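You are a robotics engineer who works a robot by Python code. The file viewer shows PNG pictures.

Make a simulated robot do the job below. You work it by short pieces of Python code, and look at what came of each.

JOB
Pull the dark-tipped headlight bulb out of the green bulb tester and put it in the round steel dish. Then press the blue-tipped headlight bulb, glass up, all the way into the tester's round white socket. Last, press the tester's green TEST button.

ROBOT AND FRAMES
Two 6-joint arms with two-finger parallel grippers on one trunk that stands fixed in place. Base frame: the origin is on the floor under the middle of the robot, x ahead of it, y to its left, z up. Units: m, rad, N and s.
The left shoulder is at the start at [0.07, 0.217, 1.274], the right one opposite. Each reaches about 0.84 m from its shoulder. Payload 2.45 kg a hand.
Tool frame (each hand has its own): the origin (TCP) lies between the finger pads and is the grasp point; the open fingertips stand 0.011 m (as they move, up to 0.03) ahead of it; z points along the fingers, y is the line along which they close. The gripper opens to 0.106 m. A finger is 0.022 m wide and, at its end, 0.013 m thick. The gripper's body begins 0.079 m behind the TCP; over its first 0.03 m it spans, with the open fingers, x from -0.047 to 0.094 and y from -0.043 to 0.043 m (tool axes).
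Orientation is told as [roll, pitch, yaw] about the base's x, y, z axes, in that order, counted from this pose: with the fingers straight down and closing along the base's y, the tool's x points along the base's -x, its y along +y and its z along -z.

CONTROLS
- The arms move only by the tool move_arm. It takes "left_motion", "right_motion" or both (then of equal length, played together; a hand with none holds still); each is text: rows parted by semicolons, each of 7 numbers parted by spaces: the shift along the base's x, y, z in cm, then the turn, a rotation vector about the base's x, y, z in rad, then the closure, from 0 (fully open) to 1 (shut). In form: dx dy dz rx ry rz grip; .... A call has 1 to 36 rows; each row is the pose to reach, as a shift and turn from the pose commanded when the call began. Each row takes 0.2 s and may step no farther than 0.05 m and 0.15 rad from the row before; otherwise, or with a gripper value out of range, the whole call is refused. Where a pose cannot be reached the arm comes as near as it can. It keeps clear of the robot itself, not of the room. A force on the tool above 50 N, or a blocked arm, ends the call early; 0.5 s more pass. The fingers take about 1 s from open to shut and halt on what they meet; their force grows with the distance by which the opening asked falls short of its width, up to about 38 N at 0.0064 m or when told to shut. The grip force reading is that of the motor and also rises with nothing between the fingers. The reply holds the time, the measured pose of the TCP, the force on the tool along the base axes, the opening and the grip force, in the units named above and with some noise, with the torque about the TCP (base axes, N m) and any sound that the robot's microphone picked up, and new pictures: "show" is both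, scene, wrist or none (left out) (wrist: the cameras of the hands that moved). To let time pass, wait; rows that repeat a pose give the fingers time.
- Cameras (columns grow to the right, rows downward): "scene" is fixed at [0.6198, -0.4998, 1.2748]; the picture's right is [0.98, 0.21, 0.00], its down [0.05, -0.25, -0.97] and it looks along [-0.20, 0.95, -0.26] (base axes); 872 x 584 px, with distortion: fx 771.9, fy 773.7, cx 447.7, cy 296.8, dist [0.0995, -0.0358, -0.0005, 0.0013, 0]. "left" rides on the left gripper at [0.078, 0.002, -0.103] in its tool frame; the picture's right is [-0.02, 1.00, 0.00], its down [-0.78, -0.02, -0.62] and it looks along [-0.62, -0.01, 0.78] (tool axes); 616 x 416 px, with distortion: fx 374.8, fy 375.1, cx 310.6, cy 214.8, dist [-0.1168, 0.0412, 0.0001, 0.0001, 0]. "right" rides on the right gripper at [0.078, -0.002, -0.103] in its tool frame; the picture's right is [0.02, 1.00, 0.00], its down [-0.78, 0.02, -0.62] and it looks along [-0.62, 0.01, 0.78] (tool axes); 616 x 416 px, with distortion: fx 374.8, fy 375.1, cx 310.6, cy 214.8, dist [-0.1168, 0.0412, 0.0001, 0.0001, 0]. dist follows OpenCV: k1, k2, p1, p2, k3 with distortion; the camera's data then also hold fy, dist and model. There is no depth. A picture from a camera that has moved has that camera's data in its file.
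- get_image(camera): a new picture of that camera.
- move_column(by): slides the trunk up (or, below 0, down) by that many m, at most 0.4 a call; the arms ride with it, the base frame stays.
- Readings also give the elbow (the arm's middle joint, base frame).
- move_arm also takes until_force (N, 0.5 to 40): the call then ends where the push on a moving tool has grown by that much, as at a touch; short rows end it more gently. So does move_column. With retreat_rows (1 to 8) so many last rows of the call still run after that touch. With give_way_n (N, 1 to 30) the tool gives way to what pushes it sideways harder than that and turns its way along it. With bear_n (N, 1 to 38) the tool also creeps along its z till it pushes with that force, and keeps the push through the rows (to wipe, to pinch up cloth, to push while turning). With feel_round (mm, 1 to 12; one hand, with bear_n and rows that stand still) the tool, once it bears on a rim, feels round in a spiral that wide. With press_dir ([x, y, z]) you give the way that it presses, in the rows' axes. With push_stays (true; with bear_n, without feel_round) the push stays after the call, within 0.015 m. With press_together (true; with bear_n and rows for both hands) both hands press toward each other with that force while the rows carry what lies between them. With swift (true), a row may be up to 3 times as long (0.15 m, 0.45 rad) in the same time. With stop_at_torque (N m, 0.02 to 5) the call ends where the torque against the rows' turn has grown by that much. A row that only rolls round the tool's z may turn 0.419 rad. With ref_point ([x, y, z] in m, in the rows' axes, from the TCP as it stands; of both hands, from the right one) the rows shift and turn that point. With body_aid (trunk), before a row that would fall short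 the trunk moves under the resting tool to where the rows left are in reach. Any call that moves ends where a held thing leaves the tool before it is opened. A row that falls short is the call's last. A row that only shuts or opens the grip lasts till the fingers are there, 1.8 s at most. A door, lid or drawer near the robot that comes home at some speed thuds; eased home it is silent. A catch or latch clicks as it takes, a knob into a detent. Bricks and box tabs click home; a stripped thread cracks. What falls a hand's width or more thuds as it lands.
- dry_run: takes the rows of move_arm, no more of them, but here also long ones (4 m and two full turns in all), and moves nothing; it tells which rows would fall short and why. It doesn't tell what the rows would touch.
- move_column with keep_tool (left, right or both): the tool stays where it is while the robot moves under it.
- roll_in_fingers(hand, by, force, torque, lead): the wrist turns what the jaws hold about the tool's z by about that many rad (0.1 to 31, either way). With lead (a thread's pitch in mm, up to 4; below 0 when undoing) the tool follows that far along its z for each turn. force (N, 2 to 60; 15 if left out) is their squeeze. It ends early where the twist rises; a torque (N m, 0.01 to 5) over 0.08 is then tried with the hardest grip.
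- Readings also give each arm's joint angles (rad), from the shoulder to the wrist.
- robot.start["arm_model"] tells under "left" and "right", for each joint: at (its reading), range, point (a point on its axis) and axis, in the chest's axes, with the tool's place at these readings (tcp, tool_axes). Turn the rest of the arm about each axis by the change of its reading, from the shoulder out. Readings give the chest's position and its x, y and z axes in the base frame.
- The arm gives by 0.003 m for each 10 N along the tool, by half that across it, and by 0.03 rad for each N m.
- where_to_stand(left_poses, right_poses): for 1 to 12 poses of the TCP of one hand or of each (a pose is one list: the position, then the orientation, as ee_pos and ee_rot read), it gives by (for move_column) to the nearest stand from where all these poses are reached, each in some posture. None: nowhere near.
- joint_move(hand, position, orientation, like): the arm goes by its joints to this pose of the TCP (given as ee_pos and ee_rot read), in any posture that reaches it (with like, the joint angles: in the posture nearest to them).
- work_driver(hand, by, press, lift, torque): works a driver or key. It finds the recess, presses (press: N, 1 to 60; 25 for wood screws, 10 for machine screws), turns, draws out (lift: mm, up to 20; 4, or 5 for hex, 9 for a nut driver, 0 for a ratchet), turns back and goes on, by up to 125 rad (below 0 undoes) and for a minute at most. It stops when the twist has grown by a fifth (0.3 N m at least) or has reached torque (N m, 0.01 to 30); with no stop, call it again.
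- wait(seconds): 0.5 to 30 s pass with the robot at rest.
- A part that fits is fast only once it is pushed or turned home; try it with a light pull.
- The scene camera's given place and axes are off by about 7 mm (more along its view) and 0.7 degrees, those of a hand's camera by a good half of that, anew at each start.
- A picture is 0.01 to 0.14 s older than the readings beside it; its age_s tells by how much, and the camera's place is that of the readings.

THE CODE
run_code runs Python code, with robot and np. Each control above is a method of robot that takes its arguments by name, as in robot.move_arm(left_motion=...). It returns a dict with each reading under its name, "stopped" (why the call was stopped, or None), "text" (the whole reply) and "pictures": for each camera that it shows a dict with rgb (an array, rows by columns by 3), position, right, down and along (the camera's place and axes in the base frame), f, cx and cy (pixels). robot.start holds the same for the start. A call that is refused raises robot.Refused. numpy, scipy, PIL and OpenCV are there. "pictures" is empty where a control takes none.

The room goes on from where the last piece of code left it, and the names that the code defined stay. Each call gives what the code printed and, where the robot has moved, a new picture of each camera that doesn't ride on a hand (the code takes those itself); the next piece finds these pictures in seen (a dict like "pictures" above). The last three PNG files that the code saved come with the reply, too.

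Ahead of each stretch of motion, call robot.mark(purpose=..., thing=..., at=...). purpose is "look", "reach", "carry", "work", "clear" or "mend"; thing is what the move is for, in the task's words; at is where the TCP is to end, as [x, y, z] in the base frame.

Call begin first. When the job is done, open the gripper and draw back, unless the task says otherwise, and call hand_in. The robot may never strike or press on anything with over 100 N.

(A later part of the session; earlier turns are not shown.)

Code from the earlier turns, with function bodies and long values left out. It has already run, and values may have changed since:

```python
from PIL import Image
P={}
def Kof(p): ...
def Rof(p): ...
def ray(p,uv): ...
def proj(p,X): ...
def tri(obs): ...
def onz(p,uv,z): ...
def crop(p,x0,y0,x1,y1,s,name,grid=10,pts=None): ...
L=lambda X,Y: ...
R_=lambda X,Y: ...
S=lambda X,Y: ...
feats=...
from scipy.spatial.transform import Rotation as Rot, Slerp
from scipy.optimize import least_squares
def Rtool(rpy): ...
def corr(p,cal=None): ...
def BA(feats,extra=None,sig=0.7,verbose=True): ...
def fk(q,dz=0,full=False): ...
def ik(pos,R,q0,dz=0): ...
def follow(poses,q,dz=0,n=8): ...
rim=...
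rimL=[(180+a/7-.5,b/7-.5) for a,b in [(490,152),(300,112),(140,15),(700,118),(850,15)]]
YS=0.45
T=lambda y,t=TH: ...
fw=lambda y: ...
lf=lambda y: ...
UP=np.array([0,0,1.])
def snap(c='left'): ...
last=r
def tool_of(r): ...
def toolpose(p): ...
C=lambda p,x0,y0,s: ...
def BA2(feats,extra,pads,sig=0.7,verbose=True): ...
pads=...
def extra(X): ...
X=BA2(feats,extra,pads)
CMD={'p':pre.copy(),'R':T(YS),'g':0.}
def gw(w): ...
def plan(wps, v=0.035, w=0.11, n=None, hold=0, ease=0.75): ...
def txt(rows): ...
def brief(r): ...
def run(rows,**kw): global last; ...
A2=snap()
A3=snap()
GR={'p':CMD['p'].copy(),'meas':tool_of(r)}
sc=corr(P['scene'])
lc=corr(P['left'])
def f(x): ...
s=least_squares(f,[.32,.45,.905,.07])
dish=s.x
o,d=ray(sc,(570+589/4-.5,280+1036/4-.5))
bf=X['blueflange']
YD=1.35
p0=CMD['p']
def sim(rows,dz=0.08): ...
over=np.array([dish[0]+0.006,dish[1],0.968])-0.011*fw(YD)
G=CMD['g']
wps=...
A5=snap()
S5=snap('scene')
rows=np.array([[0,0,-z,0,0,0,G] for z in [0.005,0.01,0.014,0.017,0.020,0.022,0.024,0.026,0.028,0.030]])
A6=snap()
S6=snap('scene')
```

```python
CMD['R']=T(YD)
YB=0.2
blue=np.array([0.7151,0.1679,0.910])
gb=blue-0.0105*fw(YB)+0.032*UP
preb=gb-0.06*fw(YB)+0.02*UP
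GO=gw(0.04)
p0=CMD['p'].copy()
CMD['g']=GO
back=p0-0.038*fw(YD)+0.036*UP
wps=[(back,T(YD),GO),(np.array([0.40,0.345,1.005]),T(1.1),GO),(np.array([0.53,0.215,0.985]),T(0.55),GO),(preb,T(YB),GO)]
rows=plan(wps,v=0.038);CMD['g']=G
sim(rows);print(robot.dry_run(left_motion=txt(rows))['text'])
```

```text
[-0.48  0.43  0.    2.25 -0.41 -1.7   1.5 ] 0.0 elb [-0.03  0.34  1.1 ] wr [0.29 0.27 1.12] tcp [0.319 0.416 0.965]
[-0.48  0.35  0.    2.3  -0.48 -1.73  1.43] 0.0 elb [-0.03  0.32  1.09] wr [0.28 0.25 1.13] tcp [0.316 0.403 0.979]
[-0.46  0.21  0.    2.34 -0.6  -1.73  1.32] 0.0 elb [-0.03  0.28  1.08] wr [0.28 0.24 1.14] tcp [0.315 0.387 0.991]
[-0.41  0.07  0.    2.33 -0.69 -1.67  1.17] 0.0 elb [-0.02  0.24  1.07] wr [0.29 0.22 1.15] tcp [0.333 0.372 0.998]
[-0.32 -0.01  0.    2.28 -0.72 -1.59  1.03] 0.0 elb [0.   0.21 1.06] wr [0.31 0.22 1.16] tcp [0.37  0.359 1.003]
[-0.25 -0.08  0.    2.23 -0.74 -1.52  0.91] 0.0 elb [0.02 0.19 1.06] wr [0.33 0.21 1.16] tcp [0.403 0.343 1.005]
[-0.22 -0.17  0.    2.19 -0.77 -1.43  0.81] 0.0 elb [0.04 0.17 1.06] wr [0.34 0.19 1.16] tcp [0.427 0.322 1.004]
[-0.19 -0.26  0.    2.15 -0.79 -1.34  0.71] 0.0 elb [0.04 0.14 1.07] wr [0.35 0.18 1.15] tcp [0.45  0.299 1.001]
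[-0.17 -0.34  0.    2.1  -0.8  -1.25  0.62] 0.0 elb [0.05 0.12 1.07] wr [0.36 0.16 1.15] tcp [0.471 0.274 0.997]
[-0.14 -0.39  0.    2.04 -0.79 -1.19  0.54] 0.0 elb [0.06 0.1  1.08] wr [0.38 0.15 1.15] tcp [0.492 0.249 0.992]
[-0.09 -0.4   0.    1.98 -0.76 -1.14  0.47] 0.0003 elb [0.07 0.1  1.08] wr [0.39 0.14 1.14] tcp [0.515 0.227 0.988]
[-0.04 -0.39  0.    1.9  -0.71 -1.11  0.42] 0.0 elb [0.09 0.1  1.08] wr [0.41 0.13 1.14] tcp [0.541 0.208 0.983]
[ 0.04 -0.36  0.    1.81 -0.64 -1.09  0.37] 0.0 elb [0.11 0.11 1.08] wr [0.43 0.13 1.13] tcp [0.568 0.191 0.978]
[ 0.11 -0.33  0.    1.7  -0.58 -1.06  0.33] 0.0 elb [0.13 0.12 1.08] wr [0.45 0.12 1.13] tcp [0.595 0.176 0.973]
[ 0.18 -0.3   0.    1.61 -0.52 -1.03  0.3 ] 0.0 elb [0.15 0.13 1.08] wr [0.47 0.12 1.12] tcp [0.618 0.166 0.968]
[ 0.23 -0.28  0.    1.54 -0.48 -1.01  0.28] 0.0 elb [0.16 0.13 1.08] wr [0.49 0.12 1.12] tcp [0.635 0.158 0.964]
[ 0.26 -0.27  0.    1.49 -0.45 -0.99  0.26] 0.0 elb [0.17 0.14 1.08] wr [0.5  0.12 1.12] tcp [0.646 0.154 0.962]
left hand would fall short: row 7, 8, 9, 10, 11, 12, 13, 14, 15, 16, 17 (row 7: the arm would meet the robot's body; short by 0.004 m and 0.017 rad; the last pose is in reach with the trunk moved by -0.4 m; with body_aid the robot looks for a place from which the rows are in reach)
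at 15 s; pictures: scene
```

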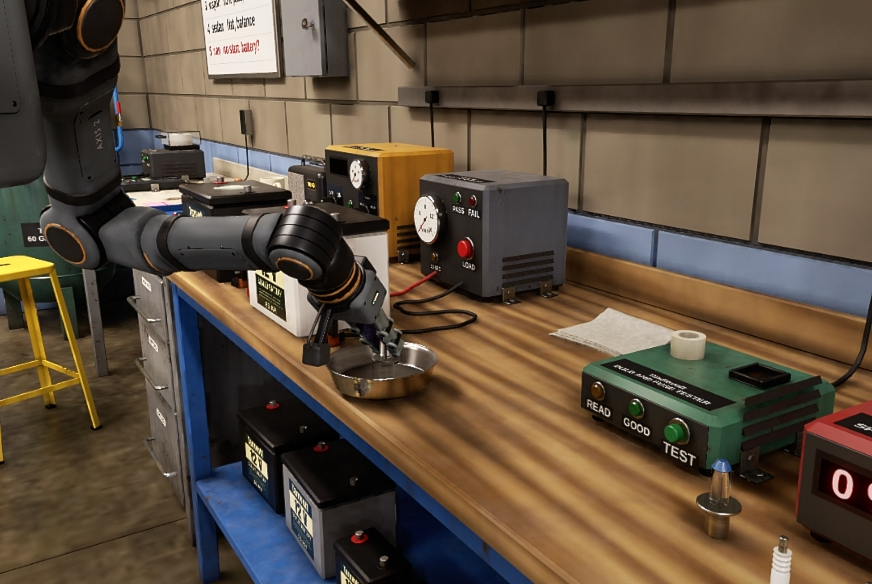

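```python
for YB in [0.0,-0.15,-0.3]:
    gb=blue-0.0105*fw(YB)+0.032*UP
    preb=gb-0.06*fw(YB)+0.02*UP
    CMD['g']=GO
    wps=[(back,T(YD-0.02),GO),(np.array([0.40,0.36,1.005]),T(0.98),GO),(np.array([0.53,0.265,0.99]),T(0.3+YB/2),GO),(preb,T(YB),GO)]
    rows=plan(wps,v=0.04,w=0.125)
    rows2=plan(wps+[(gb,T(YB),GO),(gb+0.11*UP,T(YB),GO)],v=0.04,w=0.125)
    CMD['g']=G
    print(YB,len(rows),robot.dry_run(left_motion=txt(rows2))['text'])
    if YB==-0.15: sim(rows)
```

```text
0.0 18 every row is in reach
-0.15 19 every row is in reach
[-0.48  0.42  0.    2.25 -0.42 -1.7   1.5 ] 0.0 elb [-0.03  0.34  1.1 ] wr [0.29 0.27 1.12] tcp [0.319 0.415 0.965]
[-0.48  0.34  0.    2.3  -0.49 -1.72  1.42] 0.0 elb [-0.03  0.32  1.09] wr [0.28 0.25 1.13] tcp [0.316 0.401 0.98 ]
[-0.47  0.23  0.    2.35 -0.58 -1.72  1.32] 0.0 elb [-0.04  0.29  1.08] wr [0.28 0.24 1.14] tcp [0.315 0.387 0.991]
[-0.45  0.16  0.    2.35 -0.62 -1.67  1.21] 0.0 elb [-0.03  0.26  1.08] wr [0.28 0.23 1.15] tcp [0.328 0.378 0.997]
[-0.39  0.14  0.    2.33 -0.6  -1.61  1.09] 0.0 elb [-0.01  0.26  1.07] wr [0.3  0.23 1.16] tcp [0.36  0.371 1.003]
[-0.33  0.15  0.    2.29 -0.54 -1.55  0.99] 0.0 elb [0.   0.26 1.07] wr [0.31 0.23 1.16] tcp [0.393 0.363 1.005]
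[-0.3   0.13  0.    2.26 -0.5  -1.48  0.89] 0.0 elb [0.01 0.26 1.06] wr [0.32 0.23 1.16] tcp [0.415 0.352 1.005]
[-0.28  0.12  0.    2.24 -0.45 -1.42  0.8 ] 0.0 elb [0.02 0.25 1.06] wr [0.33 0.23 1.16] tcp [0.435 0.341 1.004]
[-0.26  0.12  0.    2.22 -0.39 -1.36  0.71] 0.0 elb [0.02 0.25 1.06] wr [0.33 0.23 1.16] tcp [0.452 0.328 1.002]
[-0.23  0.12  0.    2.19 -0.33 -1.31  0.61] 0.0 elb [0.03 0.25 1.06] wr [0.34 0.23 1.15] tcp [0.469 0.314 1.   ]
[-0.21  0.11  0.    2.16 -0.26 -1.26  0.51] 0.0 elb [0.04 0.25 1.06] wr [0.35 0.23 1.15] tcp [0.486 0.3   0.997]
[-0.17  0.1   0.    2.12 -0.19 -1.22  0.4 ] 0.0 elb [0.05 0.25 1.06] wr [0.36 0.23 1.15] tcp [0.505 0.285 0.994]
[-0.12  0.08  0.    2.06 -0.13 -1.18  0.29] 0.0 elb [0.07 0.24 1.06] wr [0.38 0.23 1.14] tcp [0.525 0.269 0.991]
[-0.05  0.06  0.    1.98 -0.07 -1.15  0.18] 0.0 elb [0.08 0.23 1.06] wr [0.4  0.23 1.14] tcp [0.549 0.251 0.987]
[ 0.02  0.03  0.    1.88 -0.02 -1.12  0.07] 0.0 elb [0.11 0.22 1.06] wr [0.42 0.22 1.13] tcp [0.574 0.232 0.981]
[ 0.1  -0.    0.    1.77  0.01 -1.09 -0.02] 0.0 elb [0.13 0.22 1.06] wr [0.45 0.22 1.13] tcp [0.599 0.213 0.975]
[ 0.16 -0.02  0.    1.68  0.04 -1.06 -0.09] 0.0 elb [0.15 0.21 1.07] wr [0.47 0.21 1.12] tcp [0.619 0.198 0.969]
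[ 0.22 -0.04  0.    1.6   0.06 -1.03 -0.14] 0.0 elb [0.16 0.21 1.07] wr [0.48 0.2  1.12] tcp [0.635 0.186 0.965]
[ 0.25 -0.05  0.    1.54  0.08 -1.02 -0.17] 0.0 elb [0.17 0.2  1.07] wr [0.49 0.2  1.12] tcp [0.645 0.178 0.962]
-0.3 19 every row is in reach
at 15 s; pictures: scene
```

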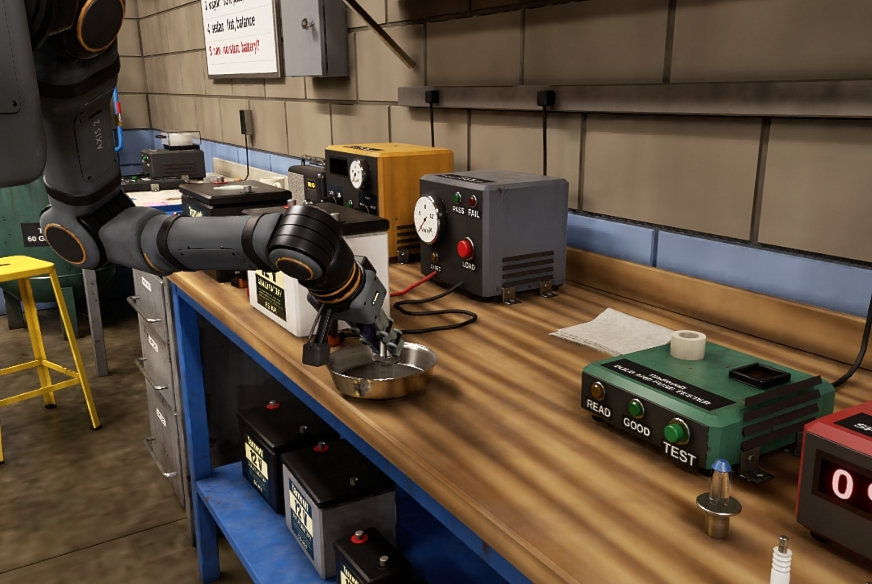

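```python
YB=-0.1
gb=blue-0.0105*fw(YB)+0.032*UP
preb=gb-0.055*fw(YB)+0.018*UP
robot.mark(purpose='clear',thing='dark-tipped headlight bulb',at=back.tolist())
r=run(np.array([[0,0,0,0,0,0,GO]]))
assert r['left_gripper_width']>0.03
wps=[(back,T(YD-0.02),GO),(np.array([0.40,0.36,1.005]),T(0.98),GO),(np.array([0.53,0.265,0.99]),T(0.3+YB/2),GO),(preb,T(YB),GO)]
rows=plan(wps,v=0.04,w=0.125)
robot.mark(purpose='reach',thing='blue-tipped headlight bulb',at=gb.tolist())
r=run(rows)
A7=snap();S7=snap('scene')
Image.fromarray(A7['rgb']).resize((1232,832),Image.LANCZOS).save('l.png');crop(A7,220,40,400,240,6,'l2.png');crop(S7,600,390,780,560,6,'s.png')
```

```text
stopped: None
time_s: 16.2
left_ee_pos: [0.3206, 0.4246, 0.9548]
left_ee_rot: [0.005, -0.781, 1.345]
left_ft_force: [0.6, -0.5, -0.1]
left_mean force: [-0.22, -0.45, 0.31]
left_ft_torque: [0.0, 0.03, -0.01]
left_gripper_width: 0.04
left_grip_force: 0.0
left_joint angles: [-0.49, 0.473, 0.0, 2.215, -0.37, -1.677, 1.545]
left_elbow: [-0.0315, 0.3524, 1.107]
left joints allow a turn about the tool's z of: [4.538, -1.396]
trunk travel left (down, up): [-0.827, 0.113]
chest position: [0.0029, 0.0022, 1.354]
stopped: None
time_s: 20.5
left_ee_pos: [0.6493, 0.1738, 0.9611]
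left_ee_rot: [0.002, -0.781, -0.101]
left_ft_force: [-1.3, 0.7, 0.4]
left_ft_torque: [0.0, 0.0, 0.04]
left_gripper_width: 0.04
left_grip_force: 0.0
left_joint angles: [0.25, -0.087, 0.0, 1.543, -0.007, -1.014, -0.113]
left_elbow: [0.173, 0.1909, 1.0766]
left joints allow a turn about the tool's z of: [2.793, -2.967]
trunk travel left (down, up): [-0.827, 0.113]
chest position: [0.0052, 0.001, 1.3552]
at 20 s; pictures: scene, l.png, l2.png, s.png
```

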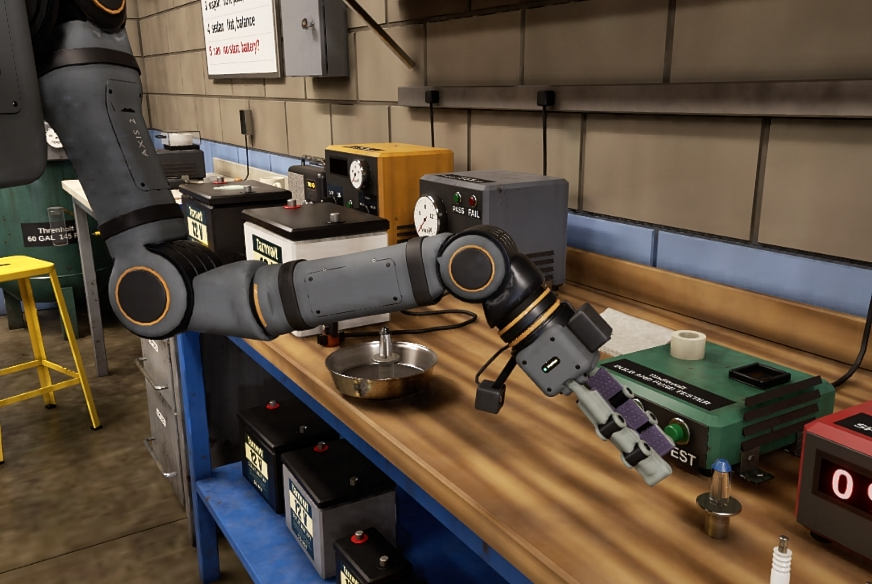

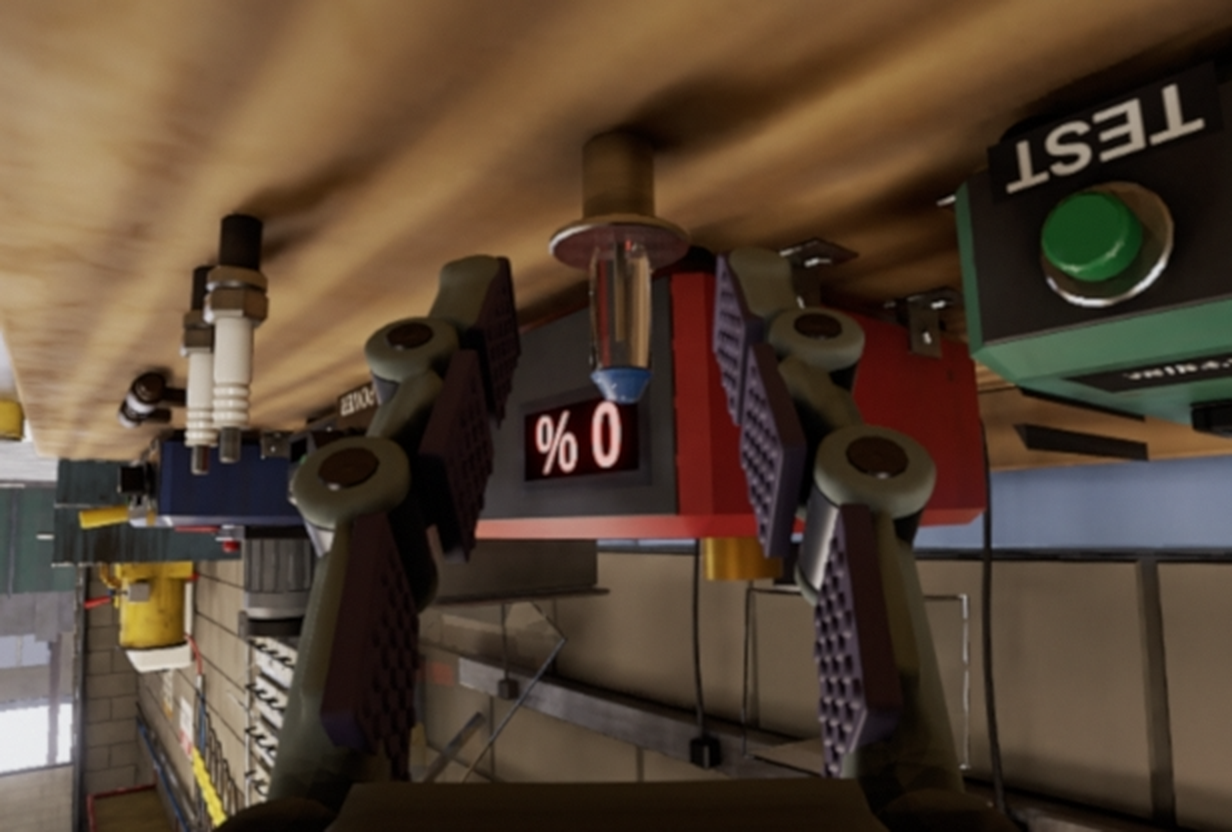

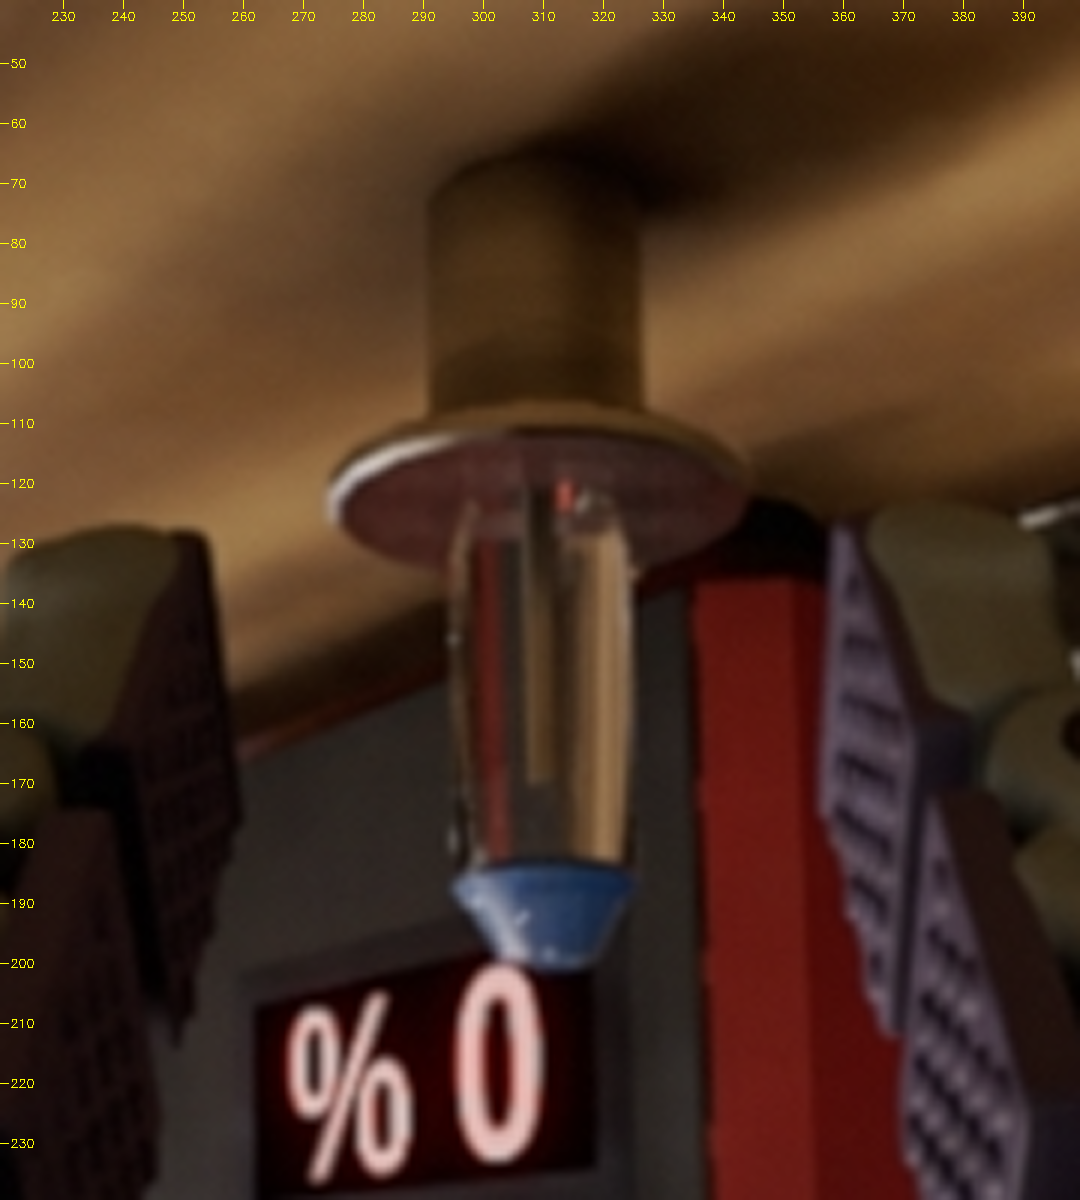

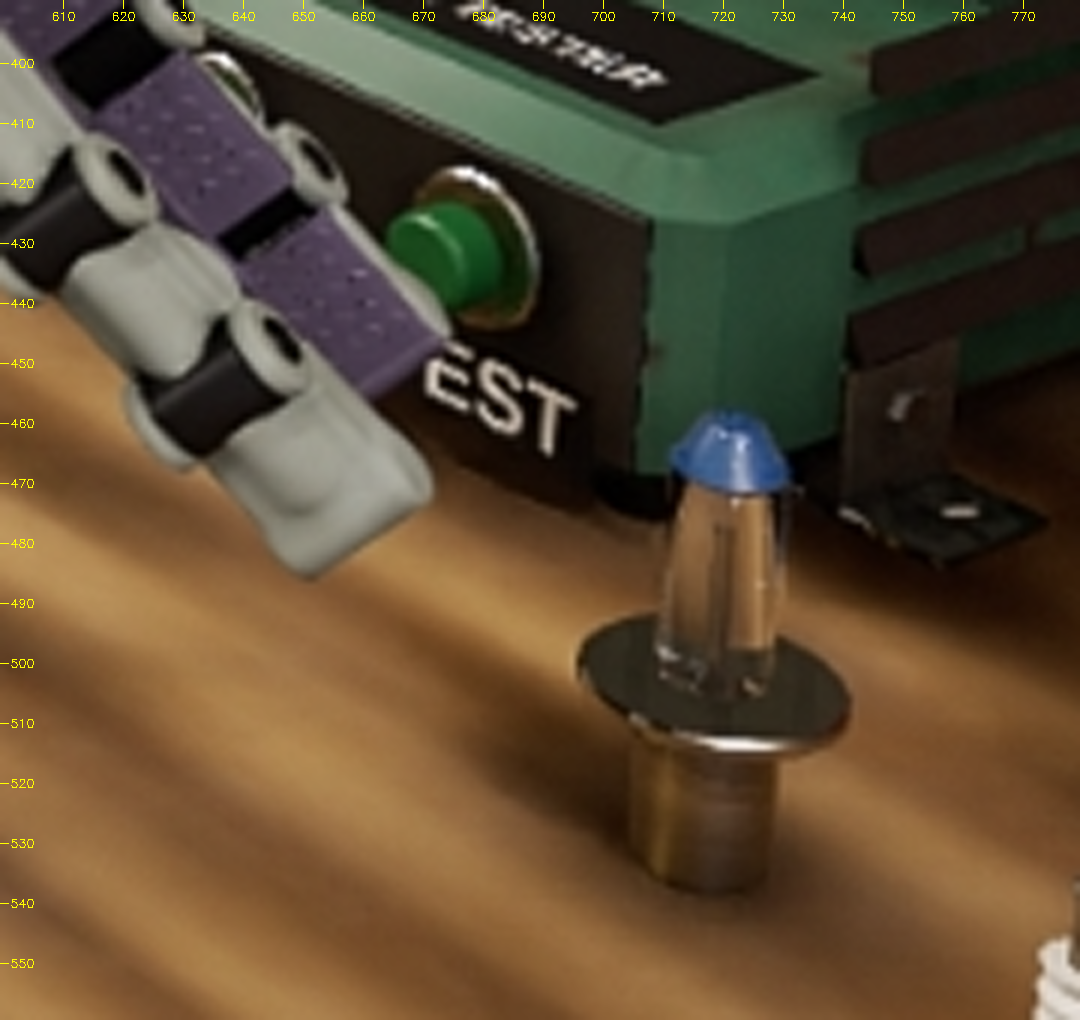

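```python
a7=C(A7,220,40,6);s7=C(S7,600,390,6);a2=C(A2,200,40,5);a3=C(A3,200,40,5)
feats['blueflange']=[R_(166,561),s7(714,682),a7(540,502)]
feats['bluetip']=[R_(200,632),s7(731,421),a7(547,962)]
feats['darkflange']+= [a2(526,388),a3(536,388)]
feats['darktip']+=[a2(538,937),a3(548,937)]
feats['spot4']+=[a2(1012,50),a3(1022,50)]
crop(A7,500,70,616,170,9,'l2.png')
X=BA2(feats,extra,pads)
for nm,A,k in [('dark',A3,'darkflange'),('dark',A3,'darktip'),('blue',A7,'blueflange'),('blue',A7,'bluetip')]:
    tp,Rt=toolpose(A);print(nm,k,'tool',Rt.T@(X[k]-tp),tp)
print(CMD['p'],GR['p'])
```

```text
scene [-0.0004  0.0017  0.0042  0.0082  0.011  -0.0027]
left [ 0.0007  0.0035  0.0033  0.0009 -0.0034 -0.0057]
right [ 0.0002 -0.0024 -0.0068 -0.0005 -0.0094  0.0081]
pad [ 0.0109  0.0114 -0.0154  0.0542] [-1.  -0.4 -1.1 -1.2  0.9 -0.6  1.3  1.8  1.2  0.1  1.7 -1.6 -1.1  0.7 -1.7  0.9  0.9  0.4 -1.8 -1.5]
labFR [0.7173 0.2814 0.9494] [1.2 0.9 0.8] [[-0.1, -0.3], [0.2, 0.0], [0.1, 0.1]]
labBR [0.7462 0.3101 0.9493] [1.2 0.7 0.7] [[0.3, -0.0], [0.2, 0.1], [-0.1, 0.2], [-0.2, 0.1]]
labFL [0.6049 0.3932 0.9495] [1.1 1.  0.8] [[0.2, -0.1], [0.0, 0.4]]
labBL [0.6336 0.422  0.9495] [1.1 1.  0.8] [[0.1, -0.3], [0.2, 0.3]]
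spot1 [0.7079 0.4039 0.9493] [1.1 0.6 0.8] [[0.1, -0.1], [0.0, -0.2], [-0.0, 0.2], [-0.0, 0.2]]
spot2 [0.7497 0.419  0.9493] [1.2 0.7 0.8] [[0.1, -0.1], [0.1, -0.0], [0.1, -0.4], [-0.1, -0.0]]
darktip [0.7068 0.4537 1.021 ] [1.1 0.6 0.6] [[-0.2, 1.6], [-0.2, 0.2], [0.5, 0.9], [0.2, 0.2], [-0.4, -1.1]]
darkflange [0.7071 0.4538 0.9792] [1.1 0.6 0.8] [[-0.2, 0.1], [-0.3, -0.2], [-0.2, 0.4], [0.1, -0.3], [-0.1, -0.1]]
bluetip [0.7158 0.1671 0.9516] [1.3 0.4 0.7] [[-0.0, -0.6], [0.4, 0.2], [0.3, 0.2]]
blueflange [0.716  0.1673 0.9097] [1.3 0.4 0.8] [[-0.6, 0.2], [-0.2, -0.2], [-0.0, -0.1]]
btn [0.6806 0.2727 0.9247] [1.2 1.  1.1] [[-0.2, -0.9], [0.1, 0.1], [0.3, -0.2]]
good [0.645  0.3211 0.9277] [1.1 0.9 1. ] [[0.1, -0.5], [-0.2, -0.2], [0.4, -0.2]]
read [0.6028 0.3641 0.9274] [1.  1.  1.1] [[0.1, 0.3], [-0.2, -0.7], [0.4, -0.3]]
screw [0.7691 0.2844 0.8828] [1.6 1.8 1.6] [[0.0, 2.0], [-0.8, 0.4]]
spot3 [0.7552 0.3194 0.9492] [1.4 0.7 0.8] [[0.3, 0.2], [0.5, 0.1], [-0.3, 0.0]]
spot4 [0.693  0.4917 0.9493] [1.  0.8 0.8] [[0.1, -0.2], [-0.7, 0.7], [0.8, -0.8], [-0.4, 0.4]]
dark darkflange tool [0.0144 0.     0.0313] [0.6963 0.4486 1.0115]
dark darktip tool [-0.015  -0.      0.0015] [0.6963 0.4486 1.0115]
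blue blueflange tool [-0.0123  0.0006  0.0838] [0.6487 0.1732 0.9607]
blue bluetip tool [-0.0416  0.0005  0.0539] [0.6487 0.1732 0.9607]
[0.6499 0.1744 0.96  ] [0.6971 0.4481 1.011 ]
at 20 s; pictures: l2.png
```

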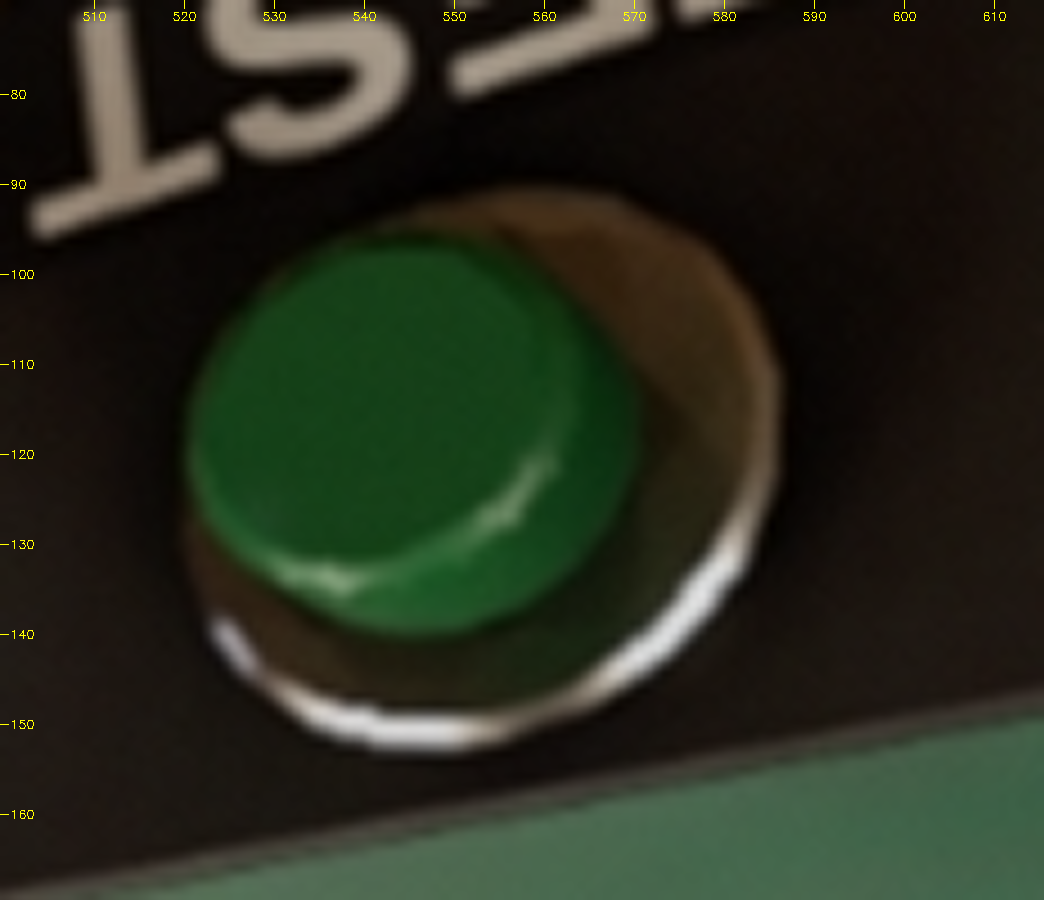

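```python
feats['btn'].append(C(A7,500,70,9)(382,405))
X=BA2(feats,extra,pads,verbose=False);print(X['btn'],X['blueflange'])
tp3,Rt3=toolpose(A3);hold=Rt3.T@(X['darkflange']-tp3)
tp,Rt=toolpose(A7)
d=X['blueflange']-Rt@hold-tp;print(d)
tgt=CMD['p']+d
robot.mark(purpose='reach',thing='blue-tipped headlight bulb',at=tgt.tolist())
rows=plan([(tgt,T(YB),gw(0.028))],n=5)
e=rows[-1].copy();e2=e.copy();e2[6]=gw(0.02);e3=e.copy();e3[6]=gw(0.0108)
r=run(np.vstack([rows,e2,e3]))
A8=snap();S8=snap('scene')
crop(A8,200,0,430,250,5,'l.png');crop(S8,640,400,780,560,6,'s.png')
```

```text
[0.681  0.2718 0.9242] [0.7165 0.1672 0.9093]
[ 0.0561 -0.005  -0.0189]
stopped: None
time_s: 23.0
left_ee_pos: [0.7028, 0.1694, 0.9405]
left_ee_rot: [-0.001, -0.78, -0.102]
left_ft_force: [-0.1, 0.0, -0.4]
left_mean force: [-0.17, -0.51, 0.26]
left_ft_torque: [0.02, 0.01, 0.02]
left_gripper_width: 0.016
left_grip_force: 21.9
left_joint angles: [0.447, -0.077, 0.0, 1.208, -0.002, -0.874, -0.096]
left_elbow: [0.2232, 0.1934, 1.0985]
left joints allow a turn about the tool's z of: [2.793, -2.967]
trunk travel left (down, up): [-0.827, 0.113]
chest position: [0.0052, 0.0012, 1.3552]
at 23 s; pictures: scene, l.png, s.png
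```

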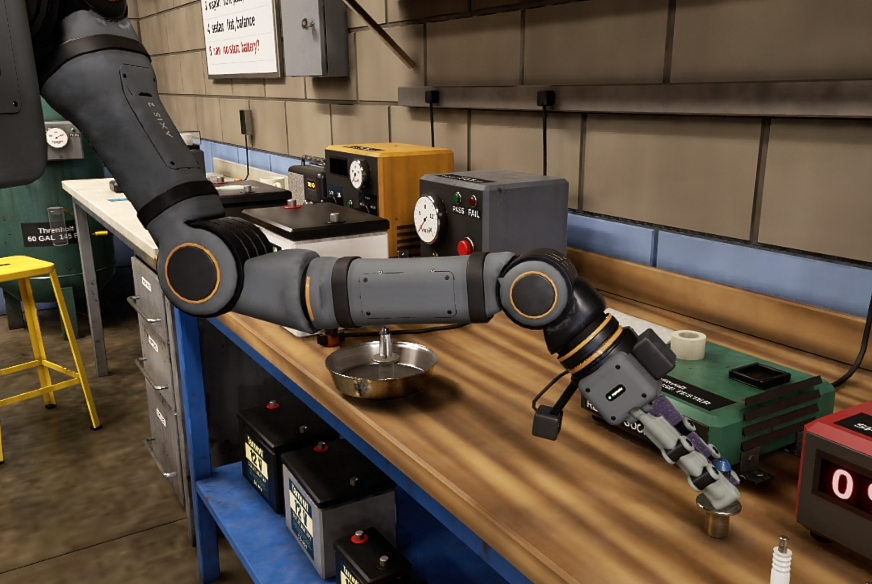

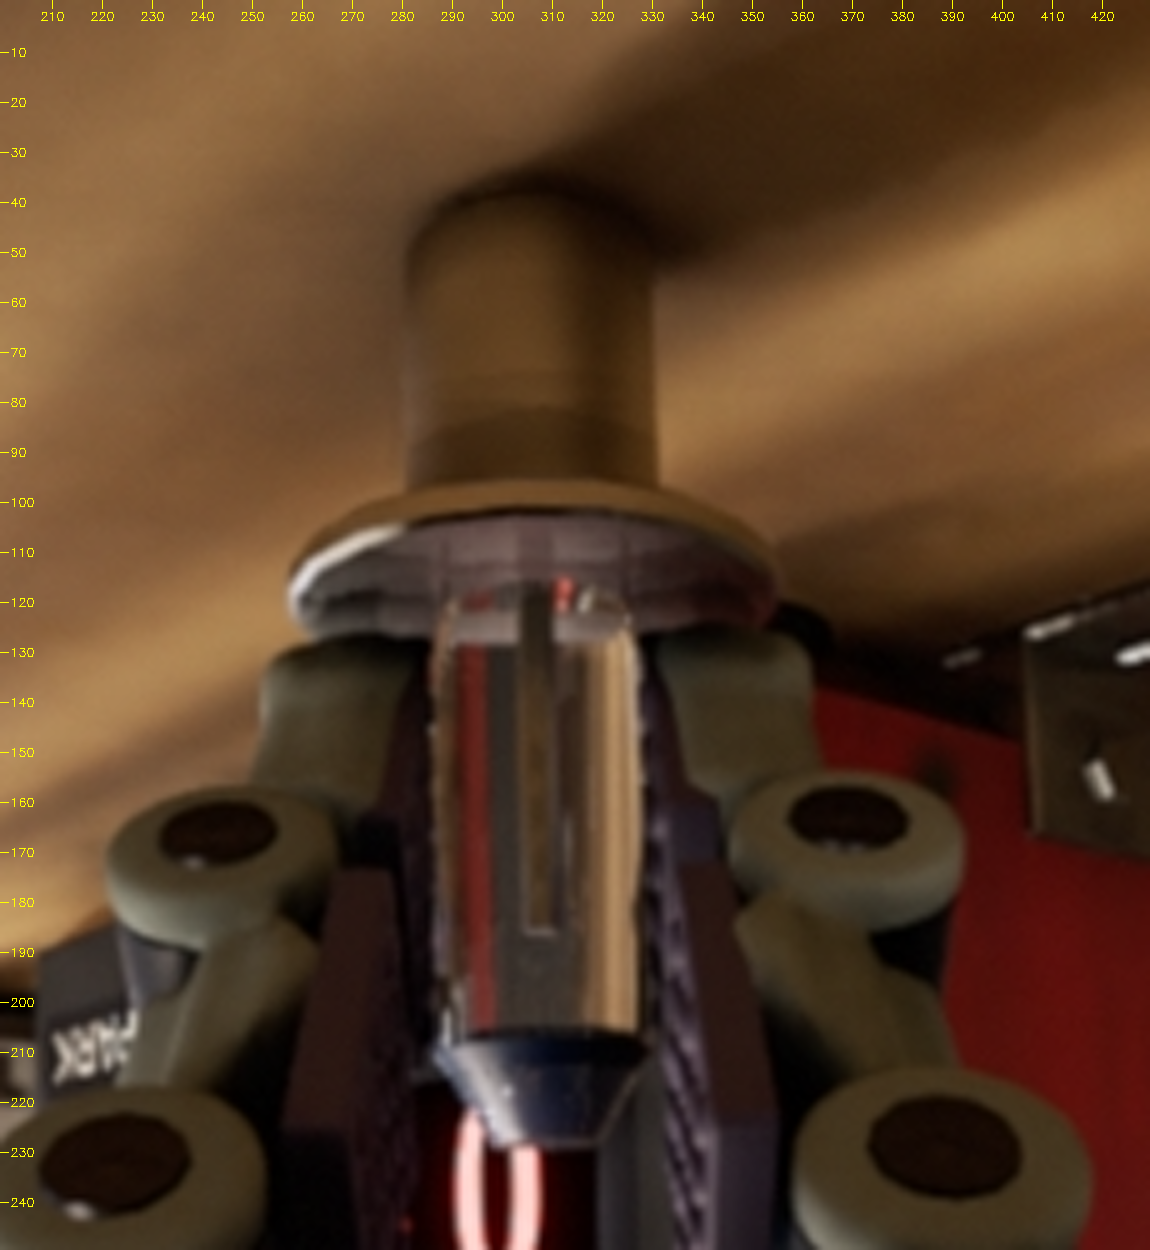

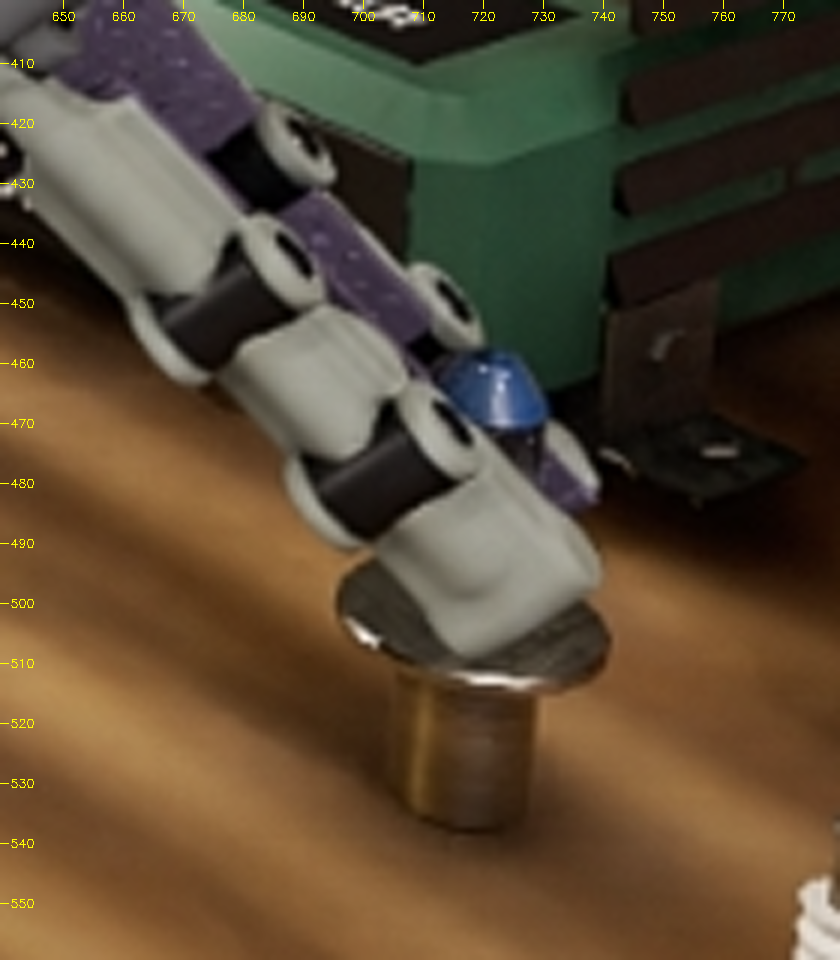

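```python
G=CMD['g'];p0=CMD['p'].copy()
off=CMD['p']-(toolpose(A8)[0]+tool_of(last)[0])/2;print('cmd-meas',off)
top=GR['p']+0.033*UP+np.array([0.0005,0.0005,0])
wps=[(p0+[0,0.003,0.045],T(YB),G),(np.array([0.702,0.235,1.04]),T(0.03),G),(np.array([0.70,0.40,1.06]),T(0.38),G),(top,T(YS),G)]
rows=plan(wps,v=0.038);print((rows[:,:3]+p0).round(3))
print(robot.dry_run(left_motion=txt(rows))['text'])
robot.mark(purpose='carry',thing='blue-tipped headlight bulb',at=GR['p'].tolist())
r=run(rows)
A9=snap();S9=snap('scene')
crop(A9,200,0,430,250,5,'l.png');crop(S9,640,270,740,370,10,'s.png')
```

```text
cmd-meas [0.0021 0.0005 0.0002]
[[0.706 0.17  0.954]
 [0.706 0.171 0.975]
 [0.706 0.178 0.999]
 [0.704 0.202 1.024]
 [0.702 0.233 1.039]
 [0.702 0.261 1.046]
 [0.701 0.292 1.051]
 [0.701 0.325 1.056]
 [0.701 0.358 1.059]
 [0.7   0.39  1.06 ]
 [0.699 0.418 1.057]
 [0.698 0.437 1.049]
 [0.698 0.449 1.044]]
every row is in reach
stopped: None
time_s: 26.1
left_ee_pos: [0.6962, 0.4482, 1.0436]
left_ee_rot: [0.001, -0.785, 0.45]
left_ft_force: [0.0, -0.3, 0.2]
left_ft_torque: [0.01, 0.0, 0.02]
left_gripper_width: 0.016
left_grip_force: 21.8
left_joint angles: [0.555, 0.398, 0.0, 1.278, 0.086, -1.107, 0.36]
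left_elbow: [0.24, 0.332, 1.1348]
left joints allow a turn about the tool's z of: [3.316, -2.618]
trunk travel left (down, up): [-0.827, 0.113]
chest position: [0.0055, 0.0024, 1.3536]
at 26 s; pictures: scene, l.png, s.png
```

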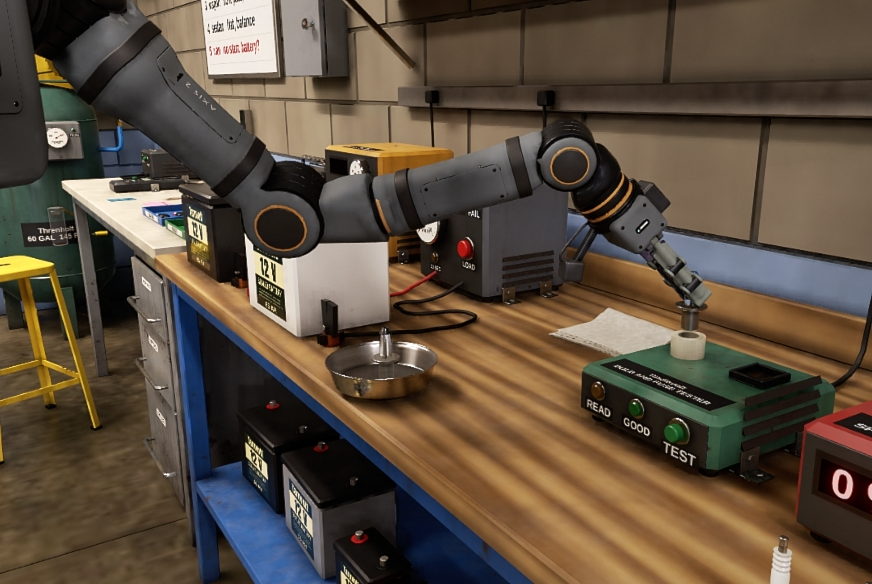

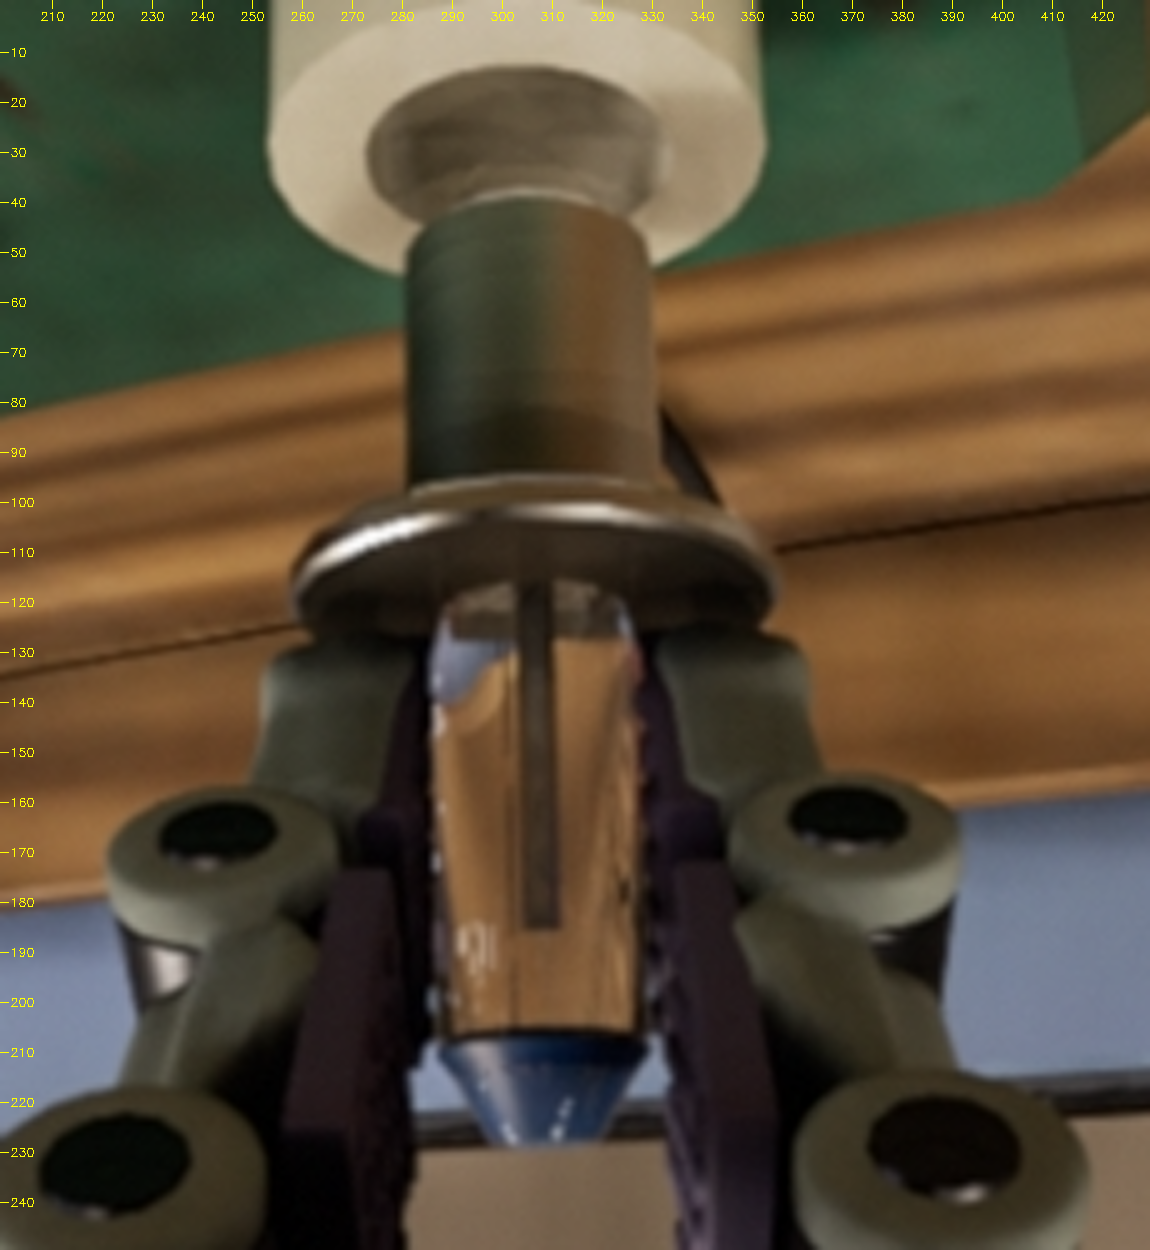

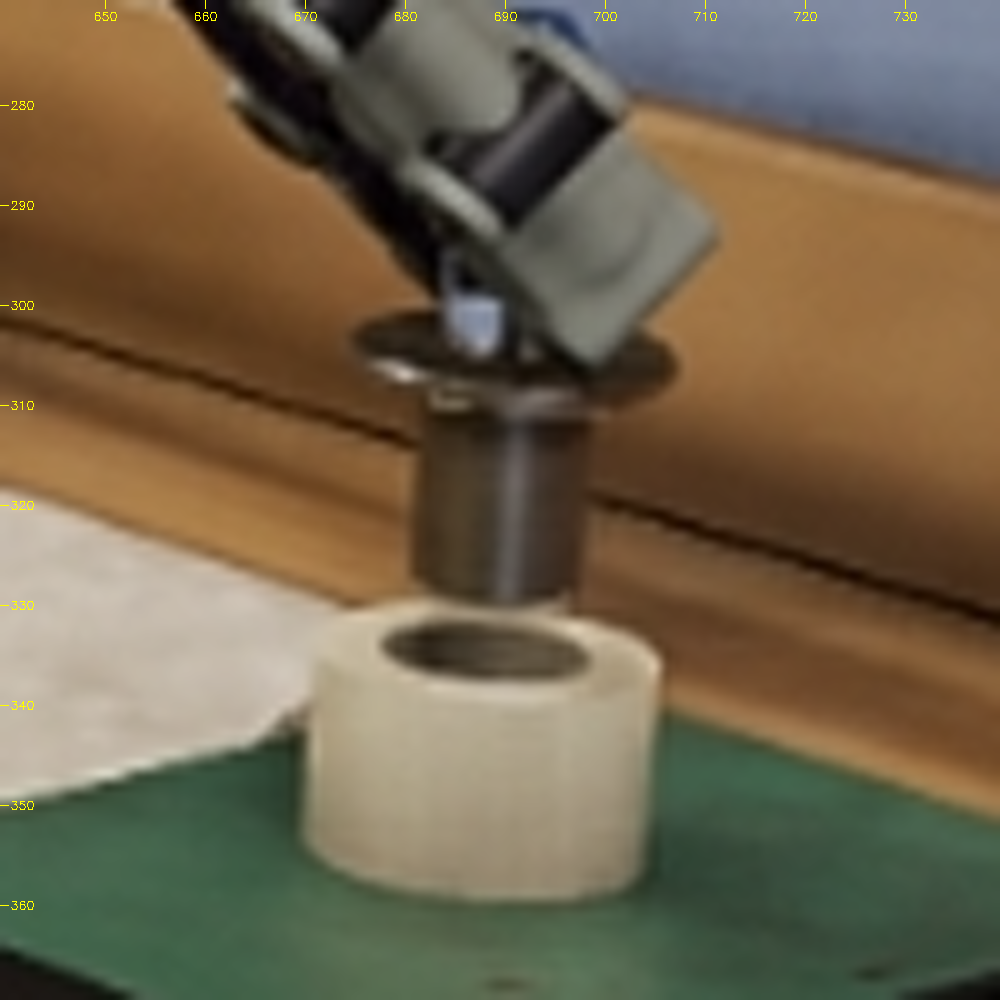

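```python
robot.mark(purpose='work',thing='blue-tipped headlight bulb',at=[0.696,0.4475,1.009])
dx,dy=-0.0007,-0.0009
zs=[0.004,0.008,0.012,0.016,0.020,0.024,0.027,0.029,0.031,0.0325,0.034,0.035,0.036,0.037,0.038,0.039,0.040]
rows=np.array([[dx,dy,-z,0,0,0,G] for z in zs])
r=run(rows,until_force=15)
A10=snap();S10=snap('scene')
crop(A10,200,40,430,290,5,'l.png');crop(S10,640,270,740,370,10,'s.png')
```

```text
stopped: None
time_s: 29.8
left_ee_pos: [0.6959, 0.4476, 1.0101]
left_ee_rot: [0.003, -0.794, 0.449]
left_ft_force: [-0.7, 0.0, 10.8]
left_ft_torque: [0.08, -0.15, 0.04]
left_gripper_width: 0.016
left_grip_force: 22.1
left_joint angles: [0.534, 0.375, 0.0, 1.204, 0.059, -1.004, 0.37]
left_elbow: [0.2354, 0.3238, 1.1302]
left joints allow a turn about the tool's z of: [3.316, -2.618]
trunk travel left (down, up): [-0.827, 0.113]
chest position: [0.0038, 0.0009, 1.355]
at 30 s; pictures: scene, l.png, s.png
```

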